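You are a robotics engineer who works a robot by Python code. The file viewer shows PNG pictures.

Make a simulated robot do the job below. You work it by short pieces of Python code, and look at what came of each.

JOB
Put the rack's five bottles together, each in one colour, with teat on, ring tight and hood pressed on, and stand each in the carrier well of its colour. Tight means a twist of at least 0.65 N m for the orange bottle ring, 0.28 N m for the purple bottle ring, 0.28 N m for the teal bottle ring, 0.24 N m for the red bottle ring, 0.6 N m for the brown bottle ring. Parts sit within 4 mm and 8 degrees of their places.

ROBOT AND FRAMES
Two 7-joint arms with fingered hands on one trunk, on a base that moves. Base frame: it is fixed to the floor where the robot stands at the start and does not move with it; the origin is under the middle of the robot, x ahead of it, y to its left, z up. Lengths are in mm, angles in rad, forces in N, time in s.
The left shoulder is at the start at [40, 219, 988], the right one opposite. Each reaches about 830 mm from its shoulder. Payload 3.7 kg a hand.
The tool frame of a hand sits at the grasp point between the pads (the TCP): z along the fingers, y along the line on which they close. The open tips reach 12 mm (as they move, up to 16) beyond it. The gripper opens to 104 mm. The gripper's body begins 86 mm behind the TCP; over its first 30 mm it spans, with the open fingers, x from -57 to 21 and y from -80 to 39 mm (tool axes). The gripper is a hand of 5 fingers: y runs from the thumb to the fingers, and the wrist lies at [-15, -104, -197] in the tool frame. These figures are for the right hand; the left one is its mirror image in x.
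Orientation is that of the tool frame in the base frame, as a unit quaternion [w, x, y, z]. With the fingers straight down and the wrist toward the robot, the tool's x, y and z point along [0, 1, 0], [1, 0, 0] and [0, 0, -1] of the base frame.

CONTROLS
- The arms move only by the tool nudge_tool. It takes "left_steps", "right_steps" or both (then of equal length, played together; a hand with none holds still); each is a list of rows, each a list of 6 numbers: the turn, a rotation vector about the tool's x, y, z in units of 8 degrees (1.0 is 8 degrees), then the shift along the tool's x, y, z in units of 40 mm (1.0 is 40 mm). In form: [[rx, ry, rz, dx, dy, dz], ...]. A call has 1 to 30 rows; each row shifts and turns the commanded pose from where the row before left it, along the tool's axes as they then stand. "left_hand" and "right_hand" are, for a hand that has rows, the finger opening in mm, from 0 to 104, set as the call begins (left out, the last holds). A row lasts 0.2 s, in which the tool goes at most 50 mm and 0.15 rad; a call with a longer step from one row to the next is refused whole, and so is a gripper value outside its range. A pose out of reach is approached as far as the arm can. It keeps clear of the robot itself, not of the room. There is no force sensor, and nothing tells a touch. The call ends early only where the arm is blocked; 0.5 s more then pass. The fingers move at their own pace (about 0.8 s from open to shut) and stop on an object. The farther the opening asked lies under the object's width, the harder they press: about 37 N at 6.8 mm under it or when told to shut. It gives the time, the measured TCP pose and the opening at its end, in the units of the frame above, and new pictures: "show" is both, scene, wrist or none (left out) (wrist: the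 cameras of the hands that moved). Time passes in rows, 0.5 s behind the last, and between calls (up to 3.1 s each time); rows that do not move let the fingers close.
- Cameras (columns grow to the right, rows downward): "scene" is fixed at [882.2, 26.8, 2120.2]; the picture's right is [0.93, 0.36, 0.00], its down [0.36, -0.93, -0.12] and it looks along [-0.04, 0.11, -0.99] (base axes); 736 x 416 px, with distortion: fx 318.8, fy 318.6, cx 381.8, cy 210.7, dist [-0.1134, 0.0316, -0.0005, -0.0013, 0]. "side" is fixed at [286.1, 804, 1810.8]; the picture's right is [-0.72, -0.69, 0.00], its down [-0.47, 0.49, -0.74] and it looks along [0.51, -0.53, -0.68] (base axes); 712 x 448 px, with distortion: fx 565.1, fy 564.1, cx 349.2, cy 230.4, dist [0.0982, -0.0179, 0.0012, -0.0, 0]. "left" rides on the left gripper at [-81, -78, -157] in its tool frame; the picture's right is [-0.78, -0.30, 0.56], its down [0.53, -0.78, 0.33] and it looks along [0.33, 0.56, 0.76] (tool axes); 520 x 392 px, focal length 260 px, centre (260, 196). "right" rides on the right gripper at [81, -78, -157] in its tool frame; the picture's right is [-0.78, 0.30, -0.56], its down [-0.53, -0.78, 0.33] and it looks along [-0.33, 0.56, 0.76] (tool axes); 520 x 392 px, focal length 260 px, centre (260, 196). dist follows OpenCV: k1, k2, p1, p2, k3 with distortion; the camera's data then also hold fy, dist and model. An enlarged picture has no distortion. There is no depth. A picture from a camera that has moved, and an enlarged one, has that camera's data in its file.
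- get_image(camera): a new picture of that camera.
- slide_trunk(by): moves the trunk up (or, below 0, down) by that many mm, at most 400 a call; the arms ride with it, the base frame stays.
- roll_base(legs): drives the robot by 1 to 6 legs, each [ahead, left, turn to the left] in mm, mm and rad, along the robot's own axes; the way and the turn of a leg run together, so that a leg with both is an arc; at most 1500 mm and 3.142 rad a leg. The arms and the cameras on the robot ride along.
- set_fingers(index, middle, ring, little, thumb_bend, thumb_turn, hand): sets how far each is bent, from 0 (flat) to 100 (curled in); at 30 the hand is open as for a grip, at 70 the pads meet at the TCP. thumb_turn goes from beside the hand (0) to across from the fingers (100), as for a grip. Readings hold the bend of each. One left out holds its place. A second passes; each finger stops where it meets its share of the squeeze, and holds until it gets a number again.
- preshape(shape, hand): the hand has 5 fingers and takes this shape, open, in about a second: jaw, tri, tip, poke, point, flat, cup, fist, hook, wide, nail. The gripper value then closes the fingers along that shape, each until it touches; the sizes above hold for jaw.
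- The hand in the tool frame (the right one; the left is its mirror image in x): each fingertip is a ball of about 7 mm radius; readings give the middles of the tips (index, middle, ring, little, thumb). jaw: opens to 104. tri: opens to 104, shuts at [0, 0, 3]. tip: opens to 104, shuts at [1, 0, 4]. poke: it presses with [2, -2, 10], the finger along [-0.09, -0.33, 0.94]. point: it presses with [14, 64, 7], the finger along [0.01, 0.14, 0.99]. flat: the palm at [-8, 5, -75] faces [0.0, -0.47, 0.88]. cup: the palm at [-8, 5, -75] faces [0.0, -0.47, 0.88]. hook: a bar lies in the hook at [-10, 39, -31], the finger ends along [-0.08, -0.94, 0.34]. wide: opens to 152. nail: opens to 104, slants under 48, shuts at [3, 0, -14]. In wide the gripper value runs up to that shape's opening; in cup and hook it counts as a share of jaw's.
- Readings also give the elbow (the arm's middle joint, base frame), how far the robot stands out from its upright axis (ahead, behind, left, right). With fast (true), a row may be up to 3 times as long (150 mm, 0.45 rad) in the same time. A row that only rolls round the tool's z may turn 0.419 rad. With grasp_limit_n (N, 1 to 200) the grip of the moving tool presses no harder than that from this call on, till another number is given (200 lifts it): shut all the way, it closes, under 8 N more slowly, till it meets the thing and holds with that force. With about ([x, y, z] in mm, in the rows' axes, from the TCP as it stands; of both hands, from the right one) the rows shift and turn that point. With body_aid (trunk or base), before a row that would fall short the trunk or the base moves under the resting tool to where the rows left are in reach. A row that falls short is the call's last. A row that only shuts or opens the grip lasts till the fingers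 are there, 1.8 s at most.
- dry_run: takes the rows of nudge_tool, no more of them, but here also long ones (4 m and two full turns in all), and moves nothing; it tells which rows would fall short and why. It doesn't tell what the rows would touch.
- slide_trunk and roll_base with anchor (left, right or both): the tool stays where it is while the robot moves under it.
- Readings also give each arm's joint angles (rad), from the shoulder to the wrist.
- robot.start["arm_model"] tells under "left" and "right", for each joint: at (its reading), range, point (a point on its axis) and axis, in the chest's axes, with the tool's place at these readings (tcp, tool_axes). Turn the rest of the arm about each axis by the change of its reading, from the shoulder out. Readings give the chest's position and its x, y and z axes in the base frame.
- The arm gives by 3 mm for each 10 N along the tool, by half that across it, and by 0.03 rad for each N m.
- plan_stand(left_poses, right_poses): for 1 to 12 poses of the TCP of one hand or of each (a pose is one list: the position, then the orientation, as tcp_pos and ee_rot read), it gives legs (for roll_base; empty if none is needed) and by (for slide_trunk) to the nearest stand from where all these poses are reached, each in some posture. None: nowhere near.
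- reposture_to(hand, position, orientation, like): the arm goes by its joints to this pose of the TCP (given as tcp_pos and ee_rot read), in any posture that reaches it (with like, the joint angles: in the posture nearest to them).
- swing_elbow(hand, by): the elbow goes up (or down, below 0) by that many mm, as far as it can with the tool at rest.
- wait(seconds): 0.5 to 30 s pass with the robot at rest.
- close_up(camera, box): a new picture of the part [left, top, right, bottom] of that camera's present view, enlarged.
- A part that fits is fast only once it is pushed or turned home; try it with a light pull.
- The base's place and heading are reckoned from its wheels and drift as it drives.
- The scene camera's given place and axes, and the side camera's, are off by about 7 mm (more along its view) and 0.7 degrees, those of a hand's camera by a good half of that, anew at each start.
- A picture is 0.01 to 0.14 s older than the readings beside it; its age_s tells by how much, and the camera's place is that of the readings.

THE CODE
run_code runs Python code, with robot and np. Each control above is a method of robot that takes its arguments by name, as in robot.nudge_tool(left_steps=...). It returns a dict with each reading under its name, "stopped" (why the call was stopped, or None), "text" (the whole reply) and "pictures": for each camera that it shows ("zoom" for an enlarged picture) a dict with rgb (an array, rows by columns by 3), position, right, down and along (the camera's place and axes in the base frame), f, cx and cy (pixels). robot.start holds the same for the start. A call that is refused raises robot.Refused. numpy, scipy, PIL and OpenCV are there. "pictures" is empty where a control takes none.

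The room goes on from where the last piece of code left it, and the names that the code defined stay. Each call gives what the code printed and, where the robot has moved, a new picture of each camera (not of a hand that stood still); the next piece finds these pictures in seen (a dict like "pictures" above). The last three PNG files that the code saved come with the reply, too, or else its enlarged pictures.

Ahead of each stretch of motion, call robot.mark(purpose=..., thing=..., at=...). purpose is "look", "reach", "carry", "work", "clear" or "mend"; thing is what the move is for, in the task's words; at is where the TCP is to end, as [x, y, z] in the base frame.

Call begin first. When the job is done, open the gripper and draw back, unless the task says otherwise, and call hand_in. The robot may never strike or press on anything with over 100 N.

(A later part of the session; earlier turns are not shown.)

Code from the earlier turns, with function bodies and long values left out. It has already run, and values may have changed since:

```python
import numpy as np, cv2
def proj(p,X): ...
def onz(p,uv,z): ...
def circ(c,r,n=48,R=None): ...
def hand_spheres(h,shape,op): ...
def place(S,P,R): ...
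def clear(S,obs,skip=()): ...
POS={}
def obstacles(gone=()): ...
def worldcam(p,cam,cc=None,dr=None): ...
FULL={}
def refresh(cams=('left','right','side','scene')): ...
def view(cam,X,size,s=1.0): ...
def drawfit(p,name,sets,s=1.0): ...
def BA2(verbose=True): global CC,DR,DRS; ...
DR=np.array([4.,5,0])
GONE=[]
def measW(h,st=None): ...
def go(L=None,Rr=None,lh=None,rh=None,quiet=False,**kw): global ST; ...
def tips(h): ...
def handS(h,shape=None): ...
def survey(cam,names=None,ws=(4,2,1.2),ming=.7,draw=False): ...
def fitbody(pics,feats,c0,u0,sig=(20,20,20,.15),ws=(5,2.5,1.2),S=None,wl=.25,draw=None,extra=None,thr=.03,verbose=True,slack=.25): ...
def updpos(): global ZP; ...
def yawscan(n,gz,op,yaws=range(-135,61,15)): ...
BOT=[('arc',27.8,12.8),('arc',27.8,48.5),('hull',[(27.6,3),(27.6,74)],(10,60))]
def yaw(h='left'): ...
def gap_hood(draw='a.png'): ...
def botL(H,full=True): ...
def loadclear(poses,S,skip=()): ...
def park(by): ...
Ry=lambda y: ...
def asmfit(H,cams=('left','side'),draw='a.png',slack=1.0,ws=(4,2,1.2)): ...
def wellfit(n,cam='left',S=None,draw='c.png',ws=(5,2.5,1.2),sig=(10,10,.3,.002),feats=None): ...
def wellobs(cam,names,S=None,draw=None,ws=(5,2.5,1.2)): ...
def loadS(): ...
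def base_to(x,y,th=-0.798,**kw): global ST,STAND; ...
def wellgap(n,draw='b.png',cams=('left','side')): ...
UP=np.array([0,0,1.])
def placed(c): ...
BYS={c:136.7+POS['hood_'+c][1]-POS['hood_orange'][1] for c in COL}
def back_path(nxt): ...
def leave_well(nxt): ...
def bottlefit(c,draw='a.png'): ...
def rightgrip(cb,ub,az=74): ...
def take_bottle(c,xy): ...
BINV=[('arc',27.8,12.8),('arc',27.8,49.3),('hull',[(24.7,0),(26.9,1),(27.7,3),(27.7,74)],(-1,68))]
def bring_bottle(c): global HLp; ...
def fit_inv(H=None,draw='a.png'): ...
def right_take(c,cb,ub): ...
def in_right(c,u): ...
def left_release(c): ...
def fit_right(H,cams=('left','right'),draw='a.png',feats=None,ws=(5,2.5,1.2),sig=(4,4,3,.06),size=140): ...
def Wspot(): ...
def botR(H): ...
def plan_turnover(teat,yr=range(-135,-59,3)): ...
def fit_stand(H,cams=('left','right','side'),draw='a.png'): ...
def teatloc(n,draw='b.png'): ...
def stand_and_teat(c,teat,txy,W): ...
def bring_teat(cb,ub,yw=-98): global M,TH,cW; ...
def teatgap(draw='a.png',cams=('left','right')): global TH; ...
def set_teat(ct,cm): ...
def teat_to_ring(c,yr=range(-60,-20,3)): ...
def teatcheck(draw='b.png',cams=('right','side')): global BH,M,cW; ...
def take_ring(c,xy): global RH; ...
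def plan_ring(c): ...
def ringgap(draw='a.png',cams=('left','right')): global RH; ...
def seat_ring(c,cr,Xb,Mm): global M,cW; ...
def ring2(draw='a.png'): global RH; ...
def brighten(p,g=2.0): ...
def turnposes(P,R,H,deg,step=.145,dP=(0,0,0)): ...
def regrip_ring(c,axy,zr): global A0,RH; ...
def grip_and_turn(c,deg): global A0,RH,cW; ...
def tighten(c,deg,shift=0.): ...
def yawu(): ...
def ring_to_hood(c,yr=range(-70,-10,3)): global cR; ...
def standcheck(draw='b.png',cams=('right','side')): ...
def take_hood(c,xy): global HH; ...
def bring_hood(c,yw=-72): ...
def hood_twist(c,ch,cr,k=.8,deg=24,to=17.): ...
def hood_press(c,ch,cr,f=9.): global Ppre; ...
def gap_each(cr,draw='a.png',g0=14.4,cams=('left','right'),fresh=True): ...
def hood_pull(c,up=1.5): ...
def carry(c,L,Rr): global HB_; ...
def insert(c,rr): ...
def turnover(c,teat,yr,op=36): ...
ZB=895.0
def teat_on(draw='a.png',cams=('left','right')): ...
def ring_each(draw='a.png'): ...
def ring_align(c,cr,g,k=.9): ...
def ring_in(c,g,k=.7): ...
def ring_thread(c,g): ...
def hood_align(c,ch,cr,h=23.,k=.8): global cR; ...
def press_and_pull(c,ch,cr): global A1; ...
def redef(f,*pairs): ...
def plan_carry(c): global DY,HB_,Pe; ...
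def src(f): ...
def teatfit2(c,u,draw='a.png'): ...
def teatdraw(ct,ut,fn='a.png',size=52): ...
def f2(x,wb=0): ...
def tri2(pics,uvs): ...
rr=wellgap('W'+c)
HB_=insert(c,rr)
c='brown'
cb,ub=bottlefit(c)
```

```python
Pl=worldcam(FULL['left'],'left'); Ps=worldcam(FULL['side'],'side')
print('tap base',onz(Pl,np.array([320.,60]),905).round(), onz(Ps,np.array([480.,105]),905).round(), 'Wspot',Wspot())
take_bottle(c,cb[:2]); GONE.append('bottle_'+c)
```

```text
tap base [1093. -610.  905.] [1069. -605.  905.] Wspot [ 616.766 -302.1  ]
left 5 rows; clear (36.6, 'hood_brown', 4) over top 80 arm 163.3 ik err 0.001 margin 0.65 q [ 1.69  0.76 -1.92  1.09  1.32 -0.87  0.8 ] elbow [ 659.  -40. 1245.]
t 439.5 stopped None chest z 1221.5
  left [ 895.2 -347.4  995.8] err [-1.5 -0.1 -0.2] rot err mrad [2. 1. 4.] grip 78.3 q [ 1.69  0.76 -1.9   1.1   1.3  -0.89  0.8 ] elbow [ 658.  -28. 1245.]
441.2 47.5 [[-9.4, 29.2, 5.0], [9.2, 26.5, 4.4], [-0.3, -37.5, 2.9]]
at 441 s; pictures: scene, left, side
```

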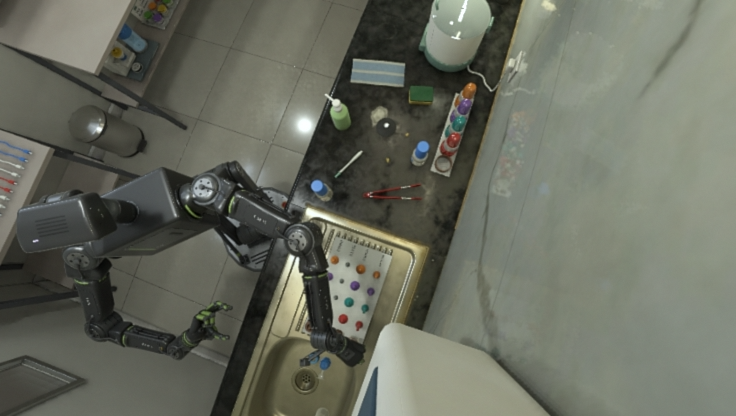

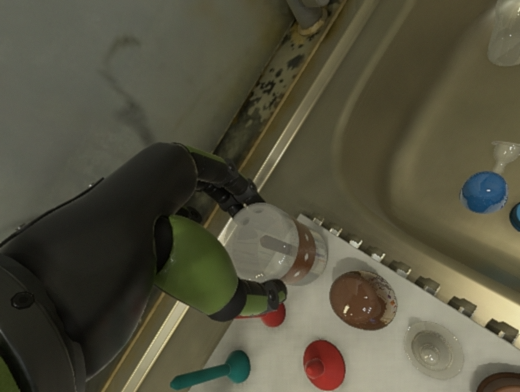

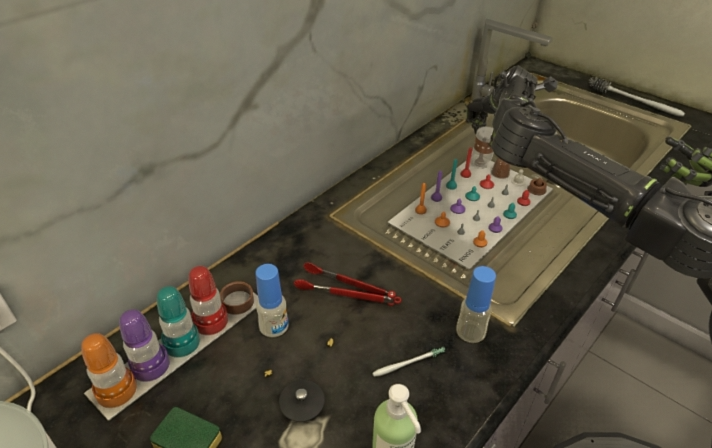

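```python
refresh(['left']); P,R=measW('left'); S=handS('left')
c0=P+R@np.array([0,-3.5,-10.]); p=view('left',c0-UP*48,140,1.4)
c1,u1=fitbody([p],BINV,c0,-UP,sig=(5,5,1,.1),S=S,draw='a.png',ws=(7,4,2,1.2))
print('in left',(R.T@(c1-P)).round(1),(R.T@u1).round(3),'mouth',(c1+u1*101).round(1), POS['bpeg_brown'] if 'bpeg_brown' in POS else None, POS['bottle_brown'])
```

```text
fit [ 889.2 -348.8 1006.2] axis [0.077, 0.029, -0.997] sd [0.4 0.3 0.5] [0.4 0.4] feat(pic,j,n,good,bias) [(0, 0, 18, 18, 0.01), (0, 1, 18, 18, 0.0), (0, 2, 49, 40, -0.03)]
in left [ -4.4  -4.8 -10.4] [0.061 0.057 0.997] mouth [ 897.  -345.9  905.6] [ 897.607 -347.444] [ 897.607 -347.444]
at 441 s; pictures: a.png
```

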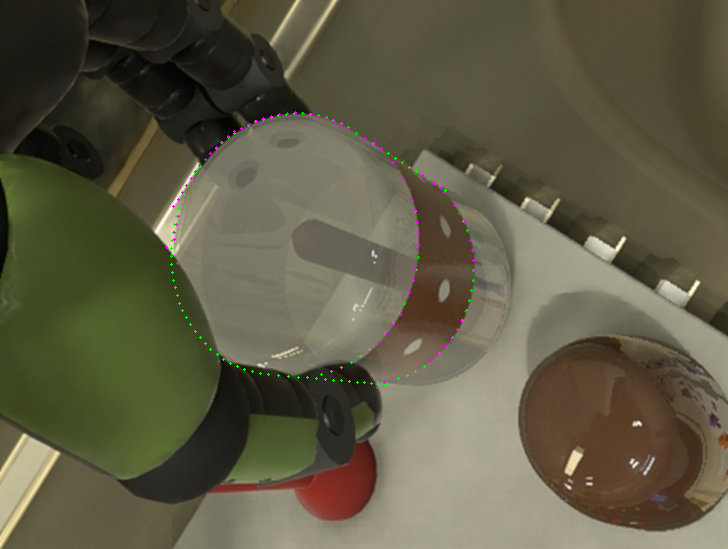

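```python
bring_bottle(c); cb,ub,BL=fit_inv({'c':np.array([-3,-3,-10.]),'u':np.array([.04,.03,1.])}); print(tips('left')[[0,1,4]].tolist())
```

```text
left 17 rows; clear (43.0, 'hood_brown', 0) over top 84 arm 142.2 ik err 0.000 margin 0.67 q [ 1.85  1.02 -1.61  1.78  1.99 -1.13 -0.4 ] elbow [ 651.   49. 1270.]
right 17 rows; clear (206.0, 'rpeg_brown', 16) over top 16 arm 601.8 ik err 0.000 margin 0.79 q [ 0.91  0.43 -1.25  1.54 -0.21  0.84 -0.49] elbow [ 120. -571. 1045.]
between hands min 52 at 16 [243, 247, 255, 266, 276, 269, 257, 246, 235, 221, 208, 182]
load clear (47.2, 'bpeg_red') at 0
dry: every row is in reach
t 445.6 stopped None chest z 1222.3
  left [ 626.  -333.6 1123.6] err [ 1.  -1.7 -1.4] rot err mrad [-1.  4.  0.] grip 44.6 q [ 1.86  1.03 -1.62  1.78  2.   -1.13 -0.4 ] elbow [ 651.   60. 1272.]
  right [ 551.9 -360.  1083.1] err [ 0.  -1.5 -0.9] rot err mrad [ 1.  3. -0.] grip 88.6 q [ 0.9   0.43 -1.24  1.54 -0.22  0.84 -0.48] elbow [ 118. -562. 1046.]
fit [ 623.5 -328.9 1134.2] axis [0.028, -0.029, -0.999] sd [0.5 0.5 0.5] [0.4 0.3] feat(pic,j,n,good,bias) [(0, 0, 20, 2, 1.0), (0, 1, 23, 21, -0.02), (0, 2, 54, 44, -0.03), (1, 0, 17, 16, -0.01), (1, 1, 28, 24, -0.05), (1, 2, 46, 27, -0.23)]
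in left [ -4.   -3.5 -10.6] [0.04  0.015 0.999]
[[-8.0, 27.9, 4.4], [7.3, 26.2, 4.2], [-0.3, -36.5, 2.9]]
at 446 s; pictures: scene, right, left, side, a.png
```

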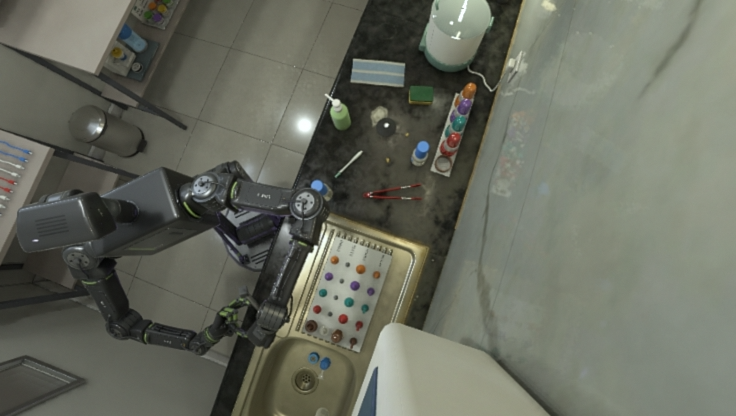

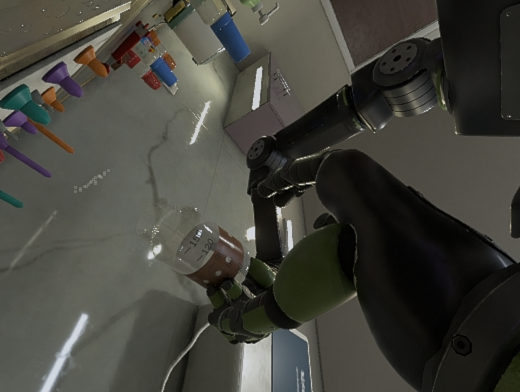

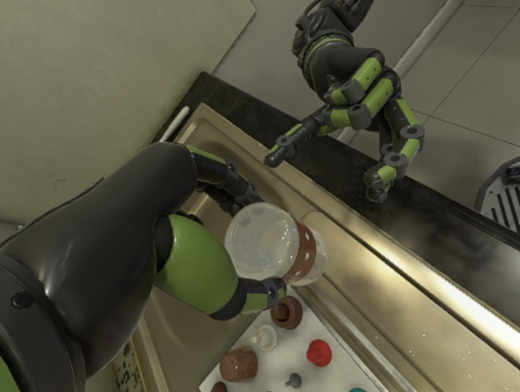

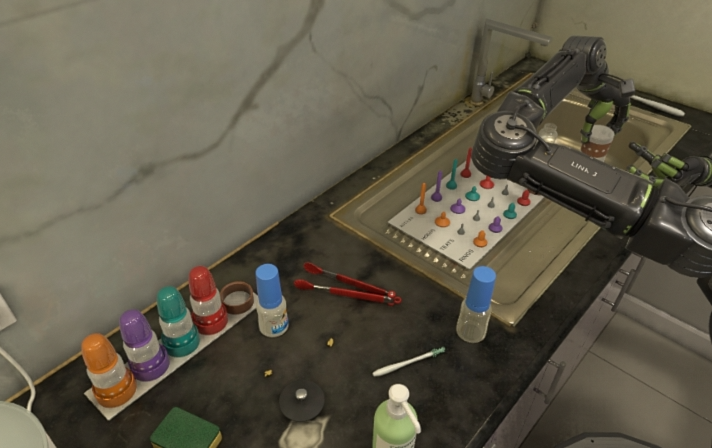

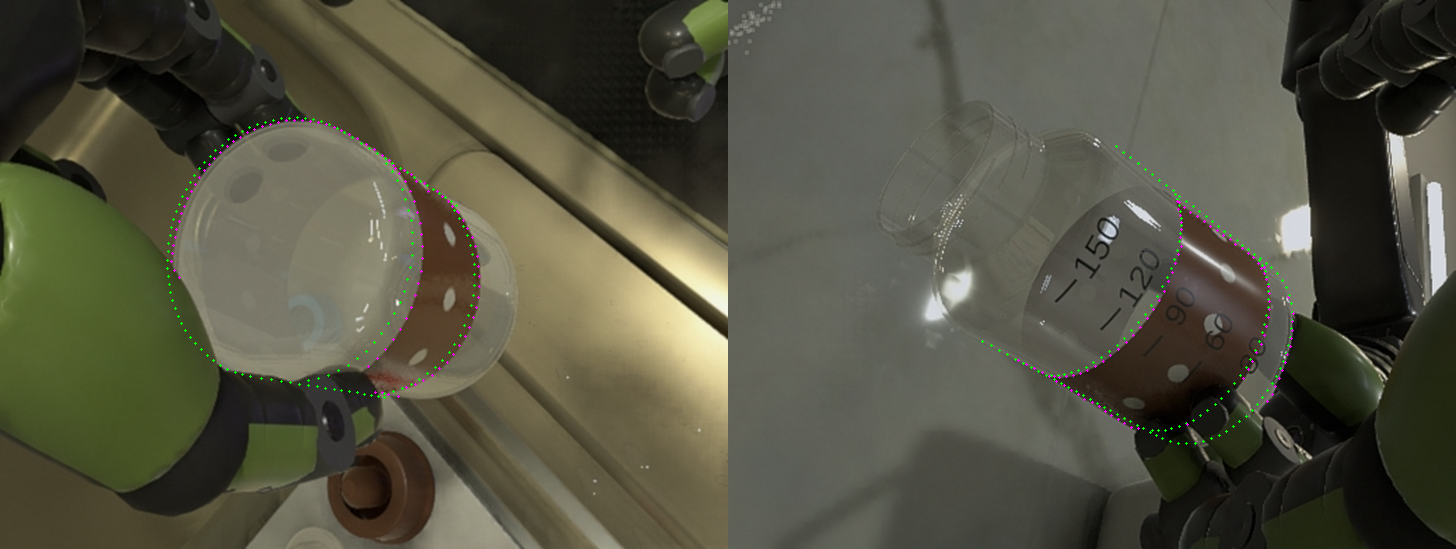

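```python
refresh(['left','right','side']); S=np.vstack([handS('left'),handS('right')])
pics=[view(cam,cb+ub*48,140,1.4) for cam in ('left','right','side')]
c2,u2=fitbody(pics,BINV,cb,ub,sig=(5,5,3,.1),S=S,draw='a.png',ws=(4,2,1.2),slack=.9)
print((c2+u2*50).round(1),(cb+ub*50).round(1)); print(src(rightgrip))
```

```text
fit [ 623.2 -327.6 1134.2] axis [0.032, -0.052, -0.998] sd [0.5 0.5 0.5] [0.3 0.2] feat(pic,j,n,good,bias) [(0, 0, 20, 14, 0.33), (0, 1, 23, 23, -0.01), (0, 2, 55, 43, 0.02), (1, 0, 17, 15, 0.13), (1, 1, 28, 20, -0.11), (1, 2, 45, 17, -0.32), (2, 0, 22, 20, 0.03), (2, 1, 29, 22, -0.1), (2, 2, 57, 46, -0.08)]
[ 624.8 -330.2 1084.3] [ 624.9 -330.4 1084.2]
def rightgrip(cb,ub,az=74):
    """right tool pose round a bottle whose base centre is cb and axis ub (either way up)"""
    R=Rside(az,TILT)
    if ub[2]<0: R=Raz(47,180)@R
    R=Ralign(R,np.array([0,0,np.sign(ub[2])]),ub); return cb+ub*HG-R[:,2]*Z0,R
at 446 s; pictures: a.png
```

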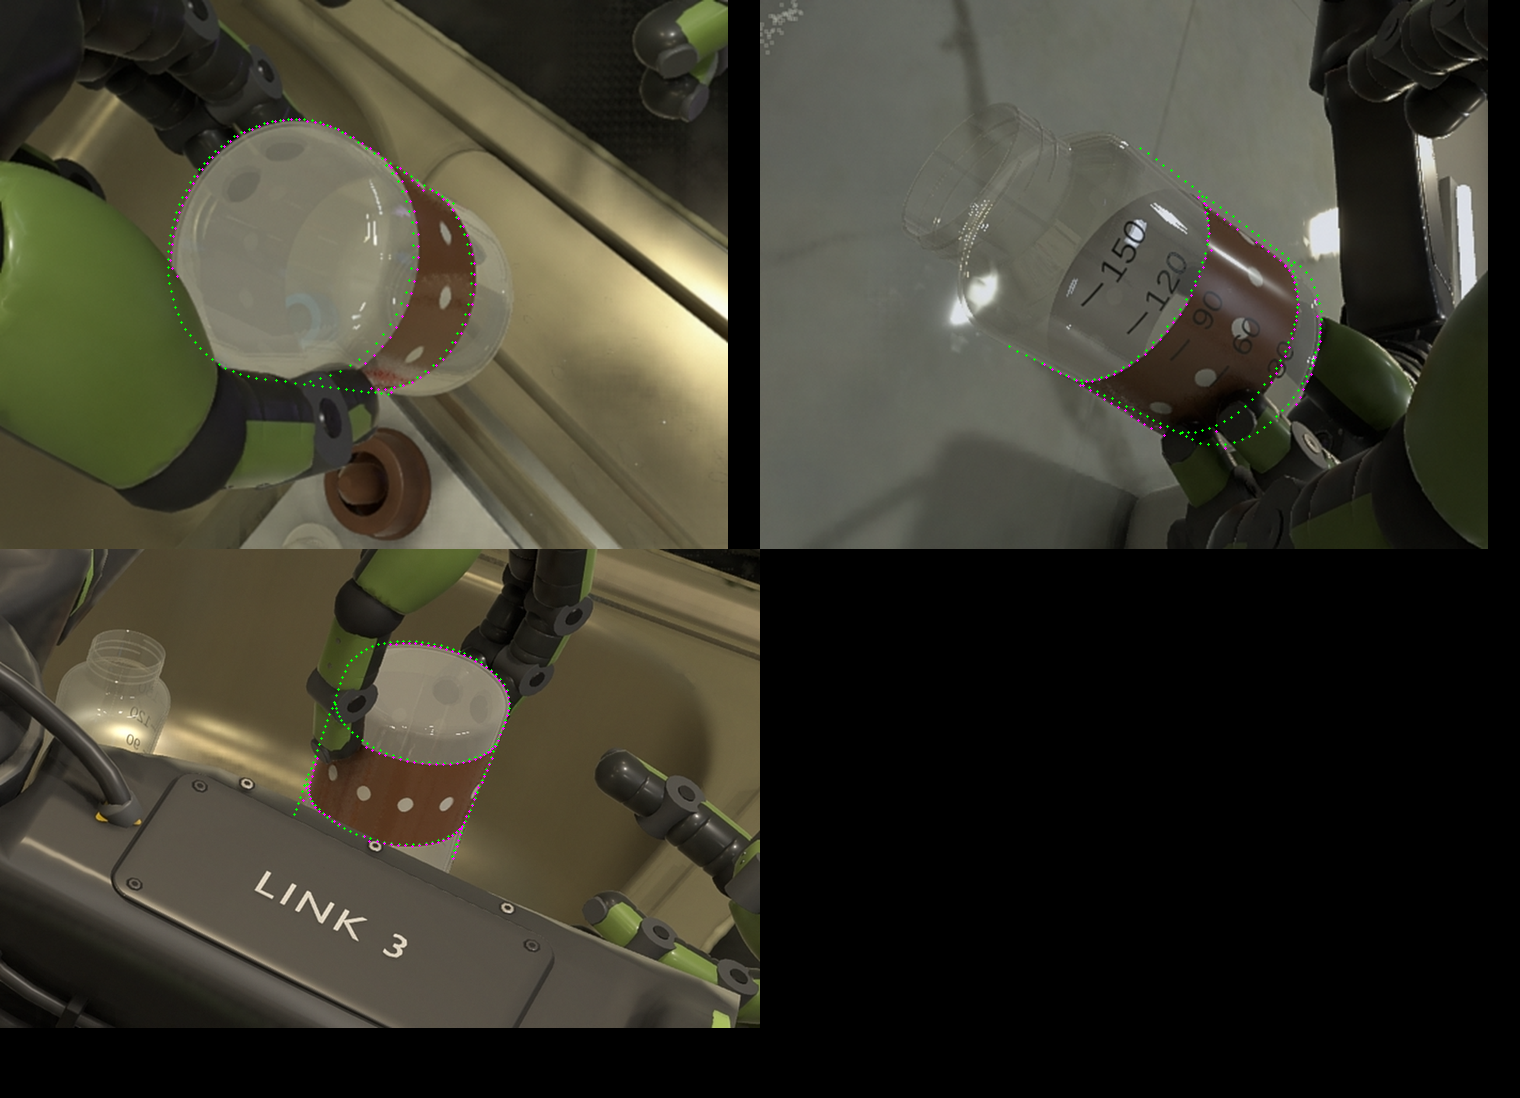

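```python
cb=(cb+c2)/2; ub=(ub+u2); ub/=np.linalg.norm(ub)
right_take(c,cb,ub); cb,ub,BL=fit_inv(BL,'b.png'); BH=in_right(cb,ub)
```

```text
right 6 rows; clear (160.5, 'rpeg_brown', 5) over top 16 arm 560.3 ik err 0.001 margin 0.59 q [ 0.98  0.19 -1.26  1.26 -0.25  0.88 -0.52] elbow [ 190. -537. 1052.]
between hands min 23 at 3 [48, 36, 27, 23, 23, 24]
t 447.4 stopped None chest z 1222.2
  right [ 620.7 -330.7 1082.1] err [-1.5 -0.4 -1.7] rot err mrad [ 2.  1. -1.] grip 88.6 q [ 0.97  0.19 -1.25  1.27 -0.26  0.87 -0.51] elbow [ 190. -529. 1050.]
449.5 52.9 [[8.6, 31.6, 3.6], [-9.3, 33.4, 3.3], [0.4, -36.5, 2.4]]
fit [ 623.2 -326.6 1134.7] axis [0.037, -0.079, -0.996] sd [0.6 0.6 0.5] [0.4 0.3] feat(pic,j,n,good,bias) [(0, 0, 20, 20, -0.01), (0, 1, 16, 16, -0.01), (0, 2, 53, 44, -0.05), (1, 1, 21, 20, 0.11), (1, 2, 15, 4, -0.72)]
in left [ -5.5  -5.2 -11.3] [0.065 0.057 0.996]
in right: base [-47.9   0.2  21.8] u [ 0.937 -0.041 -0.348] axis nearest TCP [ 1.2 -2.   3.6] grip height 52.5
at 449 s; pictures: scene, right, side, b.png
```

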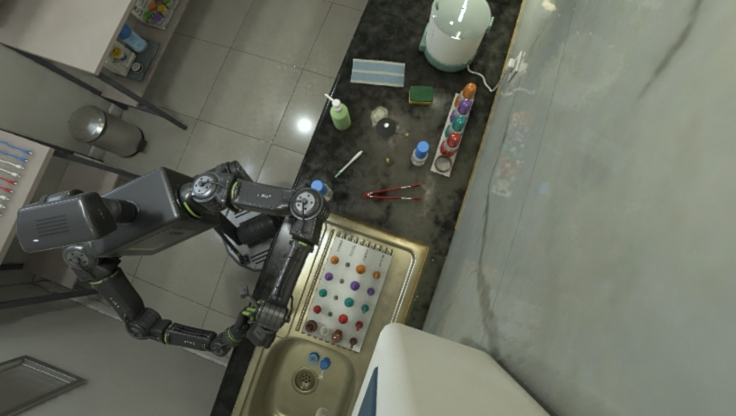

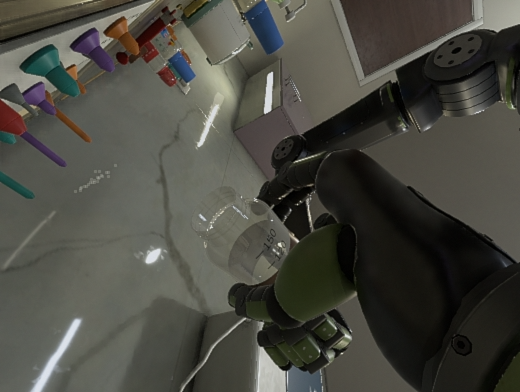

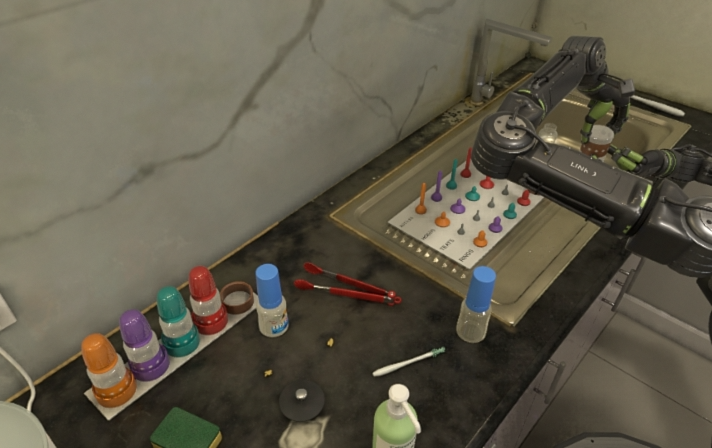

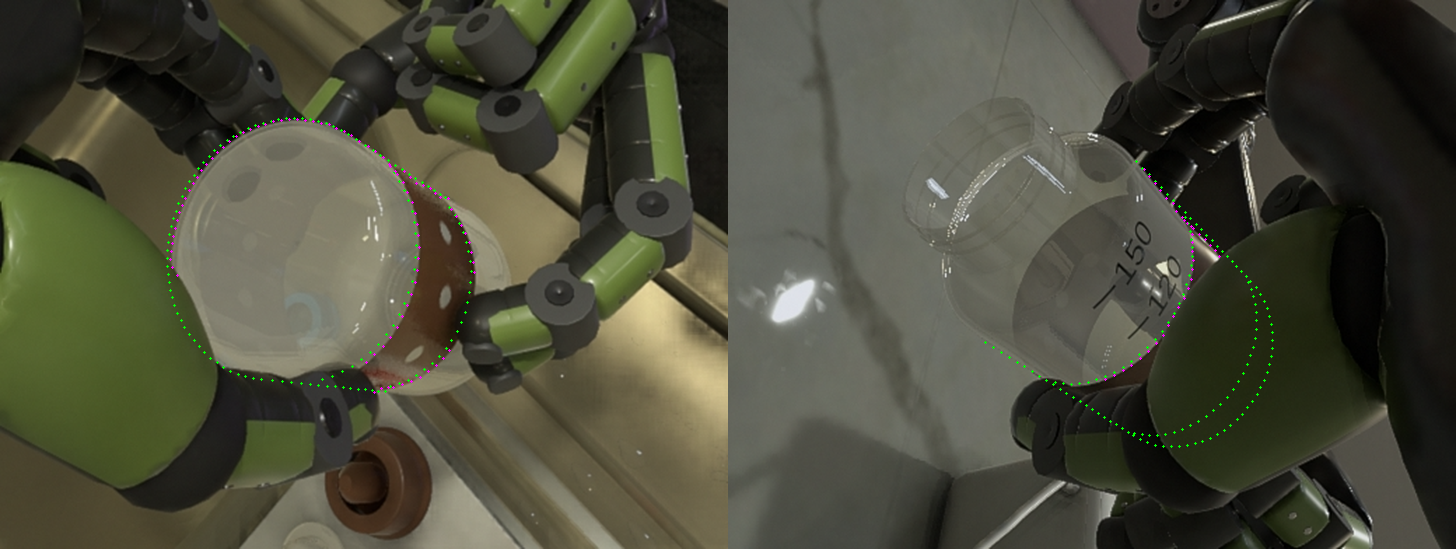

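```python
r=robot.get_image(camera='right'); print([k for k in r.keys()]); print(r['text'][:600])
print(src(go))
```

```text
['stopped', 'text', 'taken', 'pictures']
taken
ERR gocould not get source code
at 449 s; pictures: none, as the robot has not moved
```

```python
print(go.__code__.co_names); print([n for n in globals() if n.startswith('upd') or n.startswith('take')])
r=robot.wait(seconds=0.5)
print(r['right_grip_width'], r['left_grip_width']); print(r['text'][:1800])
```

```text
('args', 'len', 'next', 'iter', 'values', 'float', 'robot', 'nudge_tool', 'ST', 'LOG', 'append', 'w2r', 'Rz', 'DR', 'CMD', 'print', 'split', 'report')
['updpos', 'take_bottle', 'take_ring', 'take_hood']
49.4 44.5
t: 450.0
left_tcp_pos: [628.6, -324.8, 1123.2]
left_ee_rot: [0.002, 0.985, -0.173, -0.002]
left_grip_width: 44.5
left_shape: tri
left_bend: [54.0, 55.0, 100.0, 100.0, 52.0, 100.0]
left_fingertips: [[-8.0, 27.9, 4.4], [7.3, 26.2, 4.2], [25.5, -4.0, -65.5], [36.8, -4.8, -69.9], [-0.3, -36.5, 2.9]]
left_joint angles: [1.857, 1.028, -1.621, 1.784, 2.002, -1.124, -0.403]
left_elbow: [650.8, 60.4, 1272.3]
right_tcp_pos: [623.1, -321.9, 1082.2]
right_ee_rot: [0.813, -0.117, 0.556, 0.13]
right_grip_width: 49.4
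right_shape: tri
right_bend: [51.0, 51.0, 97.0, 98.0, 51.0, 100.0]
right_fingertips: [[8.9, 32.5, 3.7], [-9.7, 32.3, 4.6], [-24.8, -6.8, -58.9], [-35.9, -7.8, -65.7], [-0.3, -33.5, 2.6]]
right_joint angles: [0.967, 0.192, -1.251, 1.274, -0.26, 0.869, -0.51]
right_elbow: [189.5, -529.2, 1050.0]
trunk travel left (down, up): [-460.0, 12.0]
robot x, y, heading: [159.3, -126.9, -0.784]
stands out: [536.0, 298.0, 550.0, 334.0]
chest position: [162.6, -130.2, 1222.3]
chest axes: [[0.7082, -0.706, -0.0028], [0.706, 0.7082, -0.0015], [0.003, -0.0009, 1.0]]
at 450 s; pictures: scene, right, side
```

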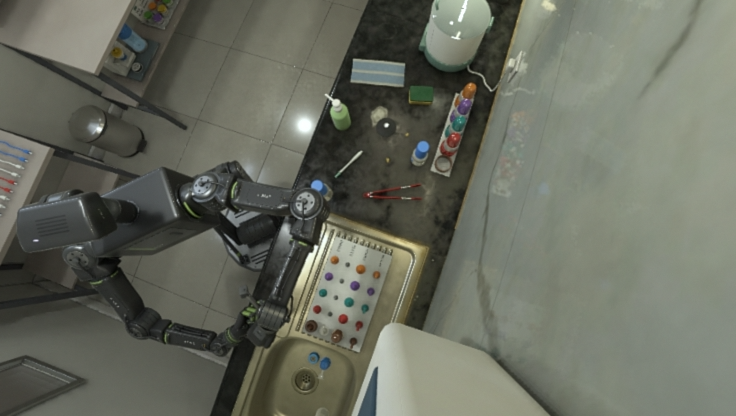

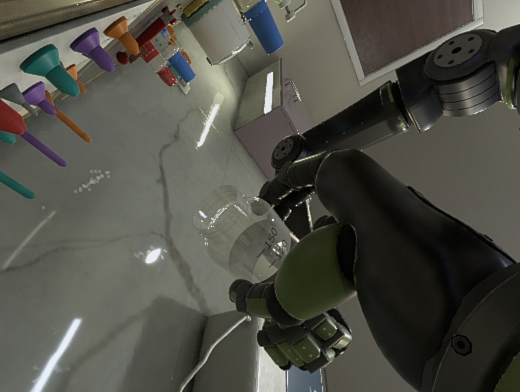

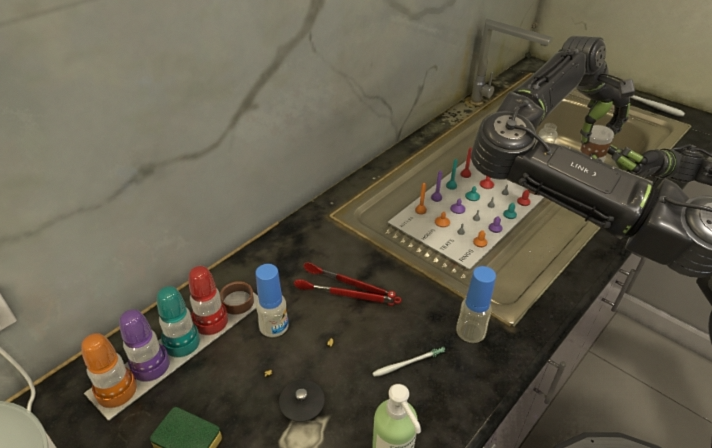

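```python
left_release(c); cb,ub,BH=fit_right(BH,('left','right','side'))
teat='teat_5'
yawscan(teat,16,38,range(-145,31,10)); print(POS[teat],yaw())
```

```text
452.0 48.9 [[8.0, 30.6, 3.7], [-9.4, 30.4, 4.3], [-0.3, -33.5, 2.6]]
fit [ 624.7 -325.6 1135.1] axis [-0.002, -0.089, -0.996] sd [0.4 0.4 0.4] [0.2 0.2] feat(pic,j,n,good,bias) [(0, 0, 21, 21, 0.11), (0, 1, 14, 14, -0.1), (0, 2, 77, 67, 0.01), (1, 1, 21, 16, 0.03), (1, 2, 15, 6, -0.8), (2, 0, 32, 31, -0.08), (2, 1, 7, 5, -0.19), (2, 2, 69, 62, -0.1)]
in right: base [-47.9   1.   23.8] u [ 0.922 -0.037 -0.385] axis nearest TCP [ 1.3 -1.   3.2] grip height 53.4
teat_5 [(-145, -6), (-135, -3), (-125, 3), (-115, 8), (-105, 5), (-95, 4), (-85, 3), (-75, 0), (-65, -4), (-55, -8), (-45, -8), (-35, -9), (-25, -14), (-15, -14), (-5, -14), (5, -13), (15, -12), (25, -12)]
[ 780.22  -350.119] -110.0
at 452 s; pictures: scene, left, side, a.png
```

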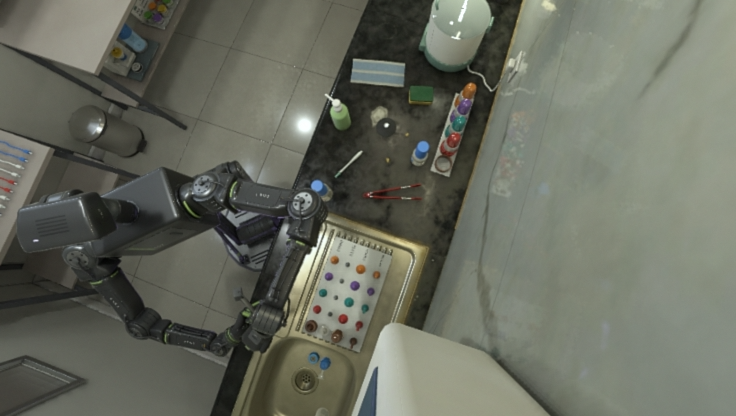

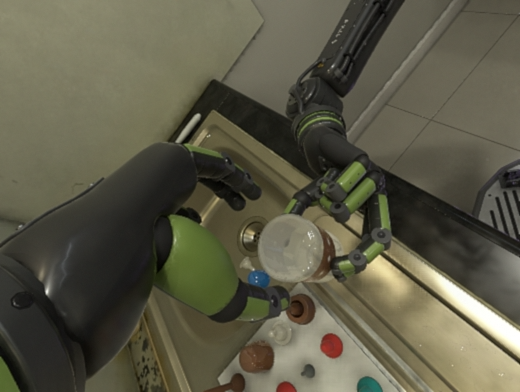

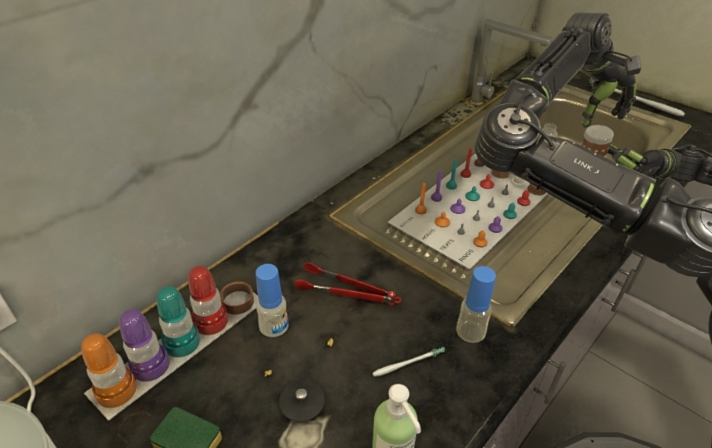

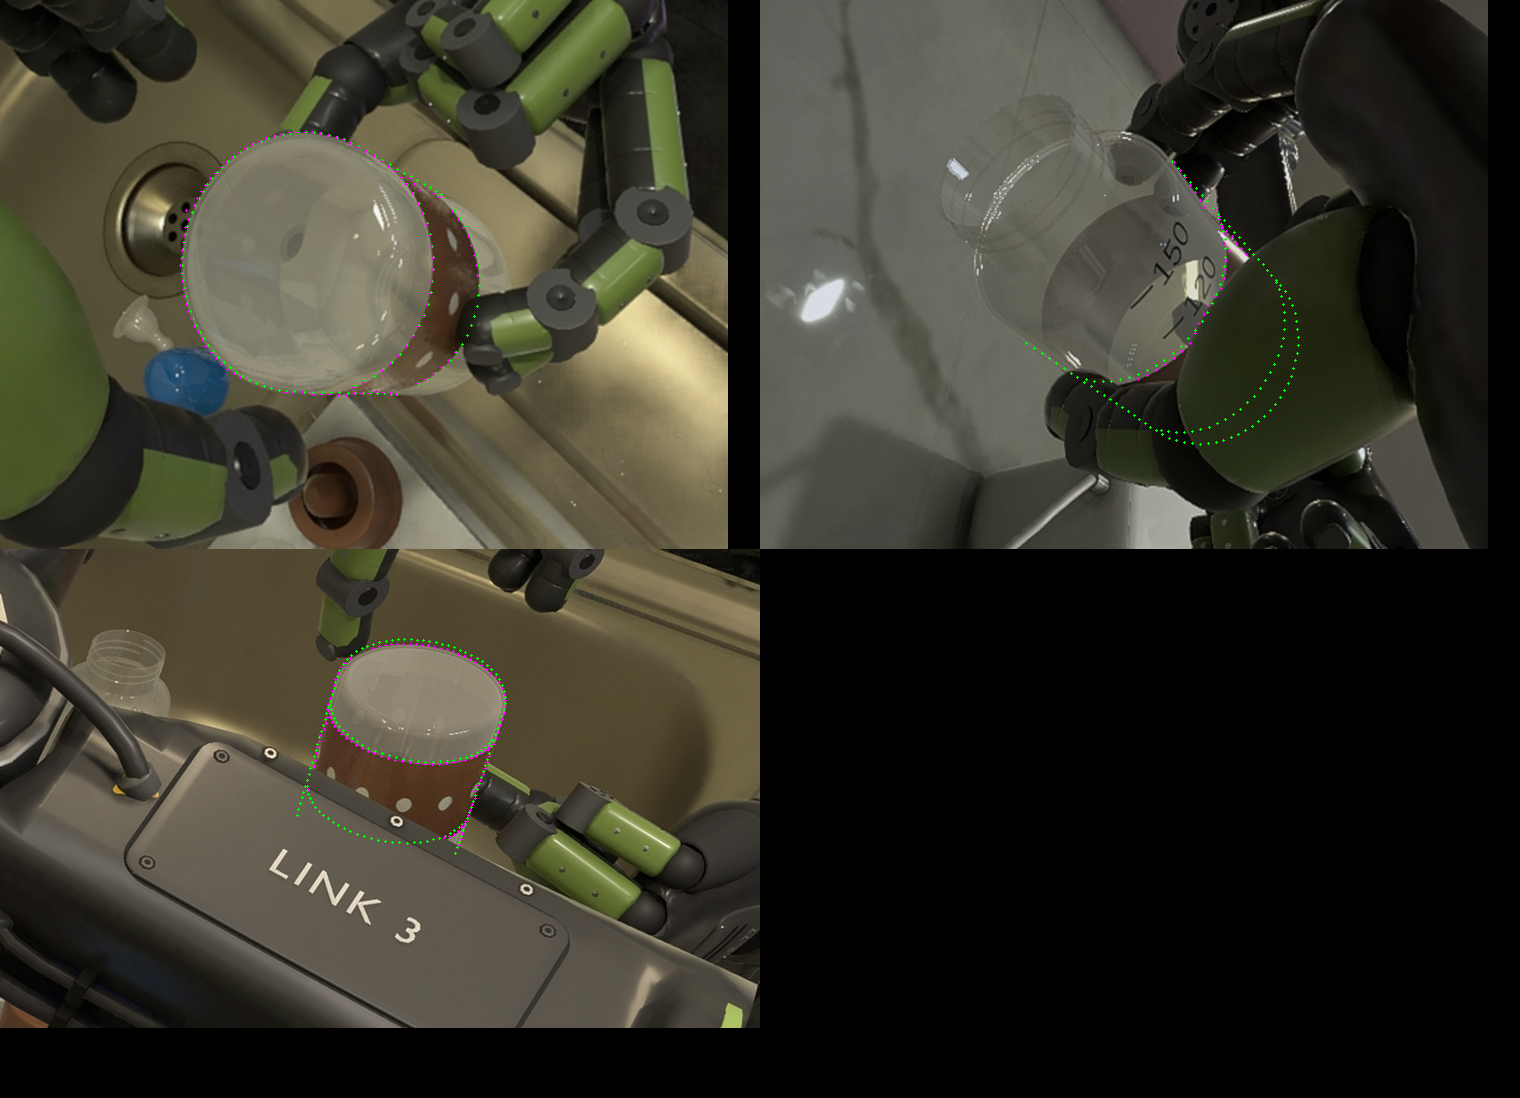

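```python
L,Rr,W=plan_turnover(teat,range(-121,-108,2))
pv=view('left',np.r_[W,ZB],260,1.4); drawfit(pv,'a.png',[(proj(pv,circ(np.r_[W,ZB],27.5,60)),(0,255,0)),(proj(pv,circ(np.r_[W+[0,66],ZB],27.5,60)),(255,255,0))]);
o=obstacles(GONE+[teat]); print([clear(place(hand_spheres('left','tri',38),*p),o)[:2] for p in L[-5:]])
```

```text
teat_5 yaw -113 clear 8.7
left 14 rows; clear (29.2, 'hood_brown', 13) over top 56 arm 123.6 ik err 0.001 margin 0.70 q [ 1.48  0.79 -1.59  1.01  2.14 -1.14 -1.13] elbow [ 660.  -26. 1200.]
right 25 rows; clear (51.6, 'ring_brown', 24) over top 18 arm 525.7 ik err 0.001 margin 0.43 q [ 0.95  0.2  -1.32  1.38 -1.46  0.42 -2.57] elbow [ 184. -534. 1043.]
between hands min 20 at 0 [20, 22, 33, 50, 64, 69, 75, 81, 84, 84, 84, 85]
load clear (67.6, 'rpeg_red') at 24
bottle lowest [1030, 1028, 1026, 1023, 1010, 975, 941, 911, 886]
[np.float64(0.59), np.float64(0.57), np.float64(0.51), np.float64(0.48), np.float64(0.47), np.float64(0.5), np.float64(0.54), np.float64(0.58), np.float64(0.43)]
dry: every row is in reach
[(74.1, 'hood_brown'), (55.1, 'hood_brown'), (39.0, 'hood_brown'), (30.7, 'hood_brown'), (28.4, 'hood_brown')]
at 452 s; pictures: scene, side, a.png
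```

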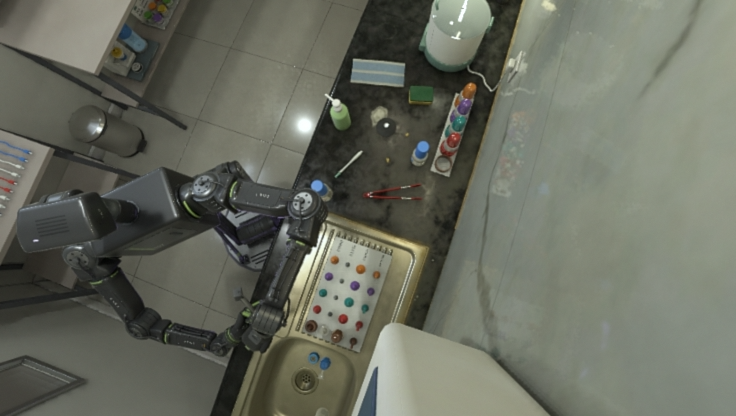

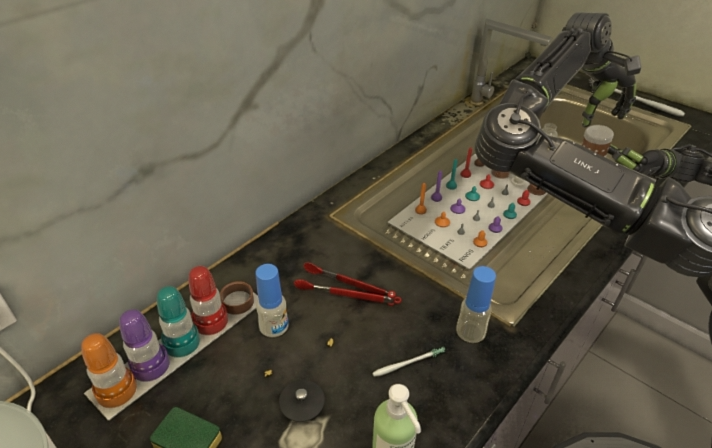

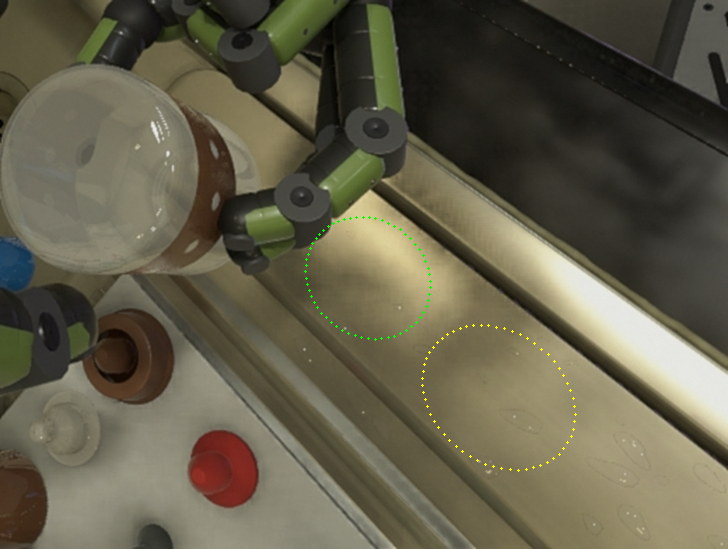

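```python
W=turnover(c,teat,[-113])
cb,ub,BH2=fit_right(BH,('left','right','side'),feats=BOT,draw=None); cb,ub,BH2=fit_stand(BH2); tb,tf=teatloc(teat)
```

```text
teat_5 yaw -113 clear 8.7
left 14 rows; clear (29.2, 'hood_brown', 13) over top 56 arm 123.6 ik err 0.001 margin 0.70 q [ 1.48  0.79 -1.59  1.01  2.14 -1.14 -1.13] elbow [ 660.  -26. 1200.]
right 25 rows; clear (51.6, 'ring_brown', 24) over top 18 arm 525.7 ik err 0.001 margin 0.43 q [ 0.95  0.2  -1.32  1.38 -1.46  0.42 -2.57] elbow [ 184. -534. 1043.]
between hands min 20 at 0 [20, 22, 33, 50, 64, 69, 75, 81, 84, 84, 84, 85]
load clear (67.6, 'rpeg_red') at 24
bottle lowest [1030, 1028, 1026, 1023, 1010, 975, 941, 911, 886]
[np.float64(0.59), np.float64(0.57), np.float64(0.51), np.float64(0.48), np.float64(0.47), np.float64(0.5), np.float64(0.54), np.float64(0.58), np.float64(0.43)]
dry: every row is in reach
t 457.4 stopped None chest z 1222.4
  left [ 782.  -351.4  971.8] err [ 1.8 -1.3 -0.2] rot err mrad [ 2. -0.  2.] grip 35.9 q [ 1.48  0.8  -1.6   1.02  2.14 -1.13 -1.13] elbow [ 660.  -16. 1201.]
  right [ 616.3 -306.5  957.3] err [-0.5 -1.  -0.1] rot err mrad [-3. -4. -0.] grip 47.6 q [ 0.95  0.21 -1.33  1.39 -1.47  0.42 -2.56] elbow [ 184. -532. 1044.]
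[[9.1, 30.7, 4.0], [-9.4, 30.4, 4.3], [0.7, -33.8, 3.1]]
fit [ 614.5 -303.   904.3] axis [0.026, -0.011, 1.0] sd [0.5 0.5 0.6] [0.4 0.3] feat(pic,j,n,good,bias) [(0, 0, 22, 22, 0.04), (0, 1, 14, 14, -0.08), (1, 1, 21, 17, 0.02), (1, 2, 11, 9, -0.11), (2, 0, 32, 32, -0.02), (2, 1, 23, 10, 0.53), (2, 2, 15, 7, -0.02)]
in right: base [-47.8  -0.9  23.2] u [ 0.921 -0.005 -0.391] axis nearest TCP [ 1.  -1.1  2.5] grip height 53.0
fit [ 614.4 -302.9  904.6] axis [0.029, -0.015, 0.999] sd [0.4 0.4 0.4] [0.2 0.2] feat(pic,j,n,good,bias) [(0, 0, 23, 23, 0.03), (0, 1, 14, 14, -0.1), (0, 3, 23, 18, 0.04), (1, 1, 20, 16, 0.1), (1, 2, 13, 11, -0.04), (1, 3, 48, 32, -0.01), (2, 0, 26, 26, 0.02)]
in right: base [-47.5  -1.1  23.1] u [ 0.92  -0.001 -0.393] axis nearest TCP [ 1.  -1.1  2.4] grip height 52.7
teat_5 ball [ 0.3 -1.3  0. ] (36, 40) flange [ 0.2 -1.3  0. ]
at 457 s; pictures: scene, right, left, side, a.png, b.png
```

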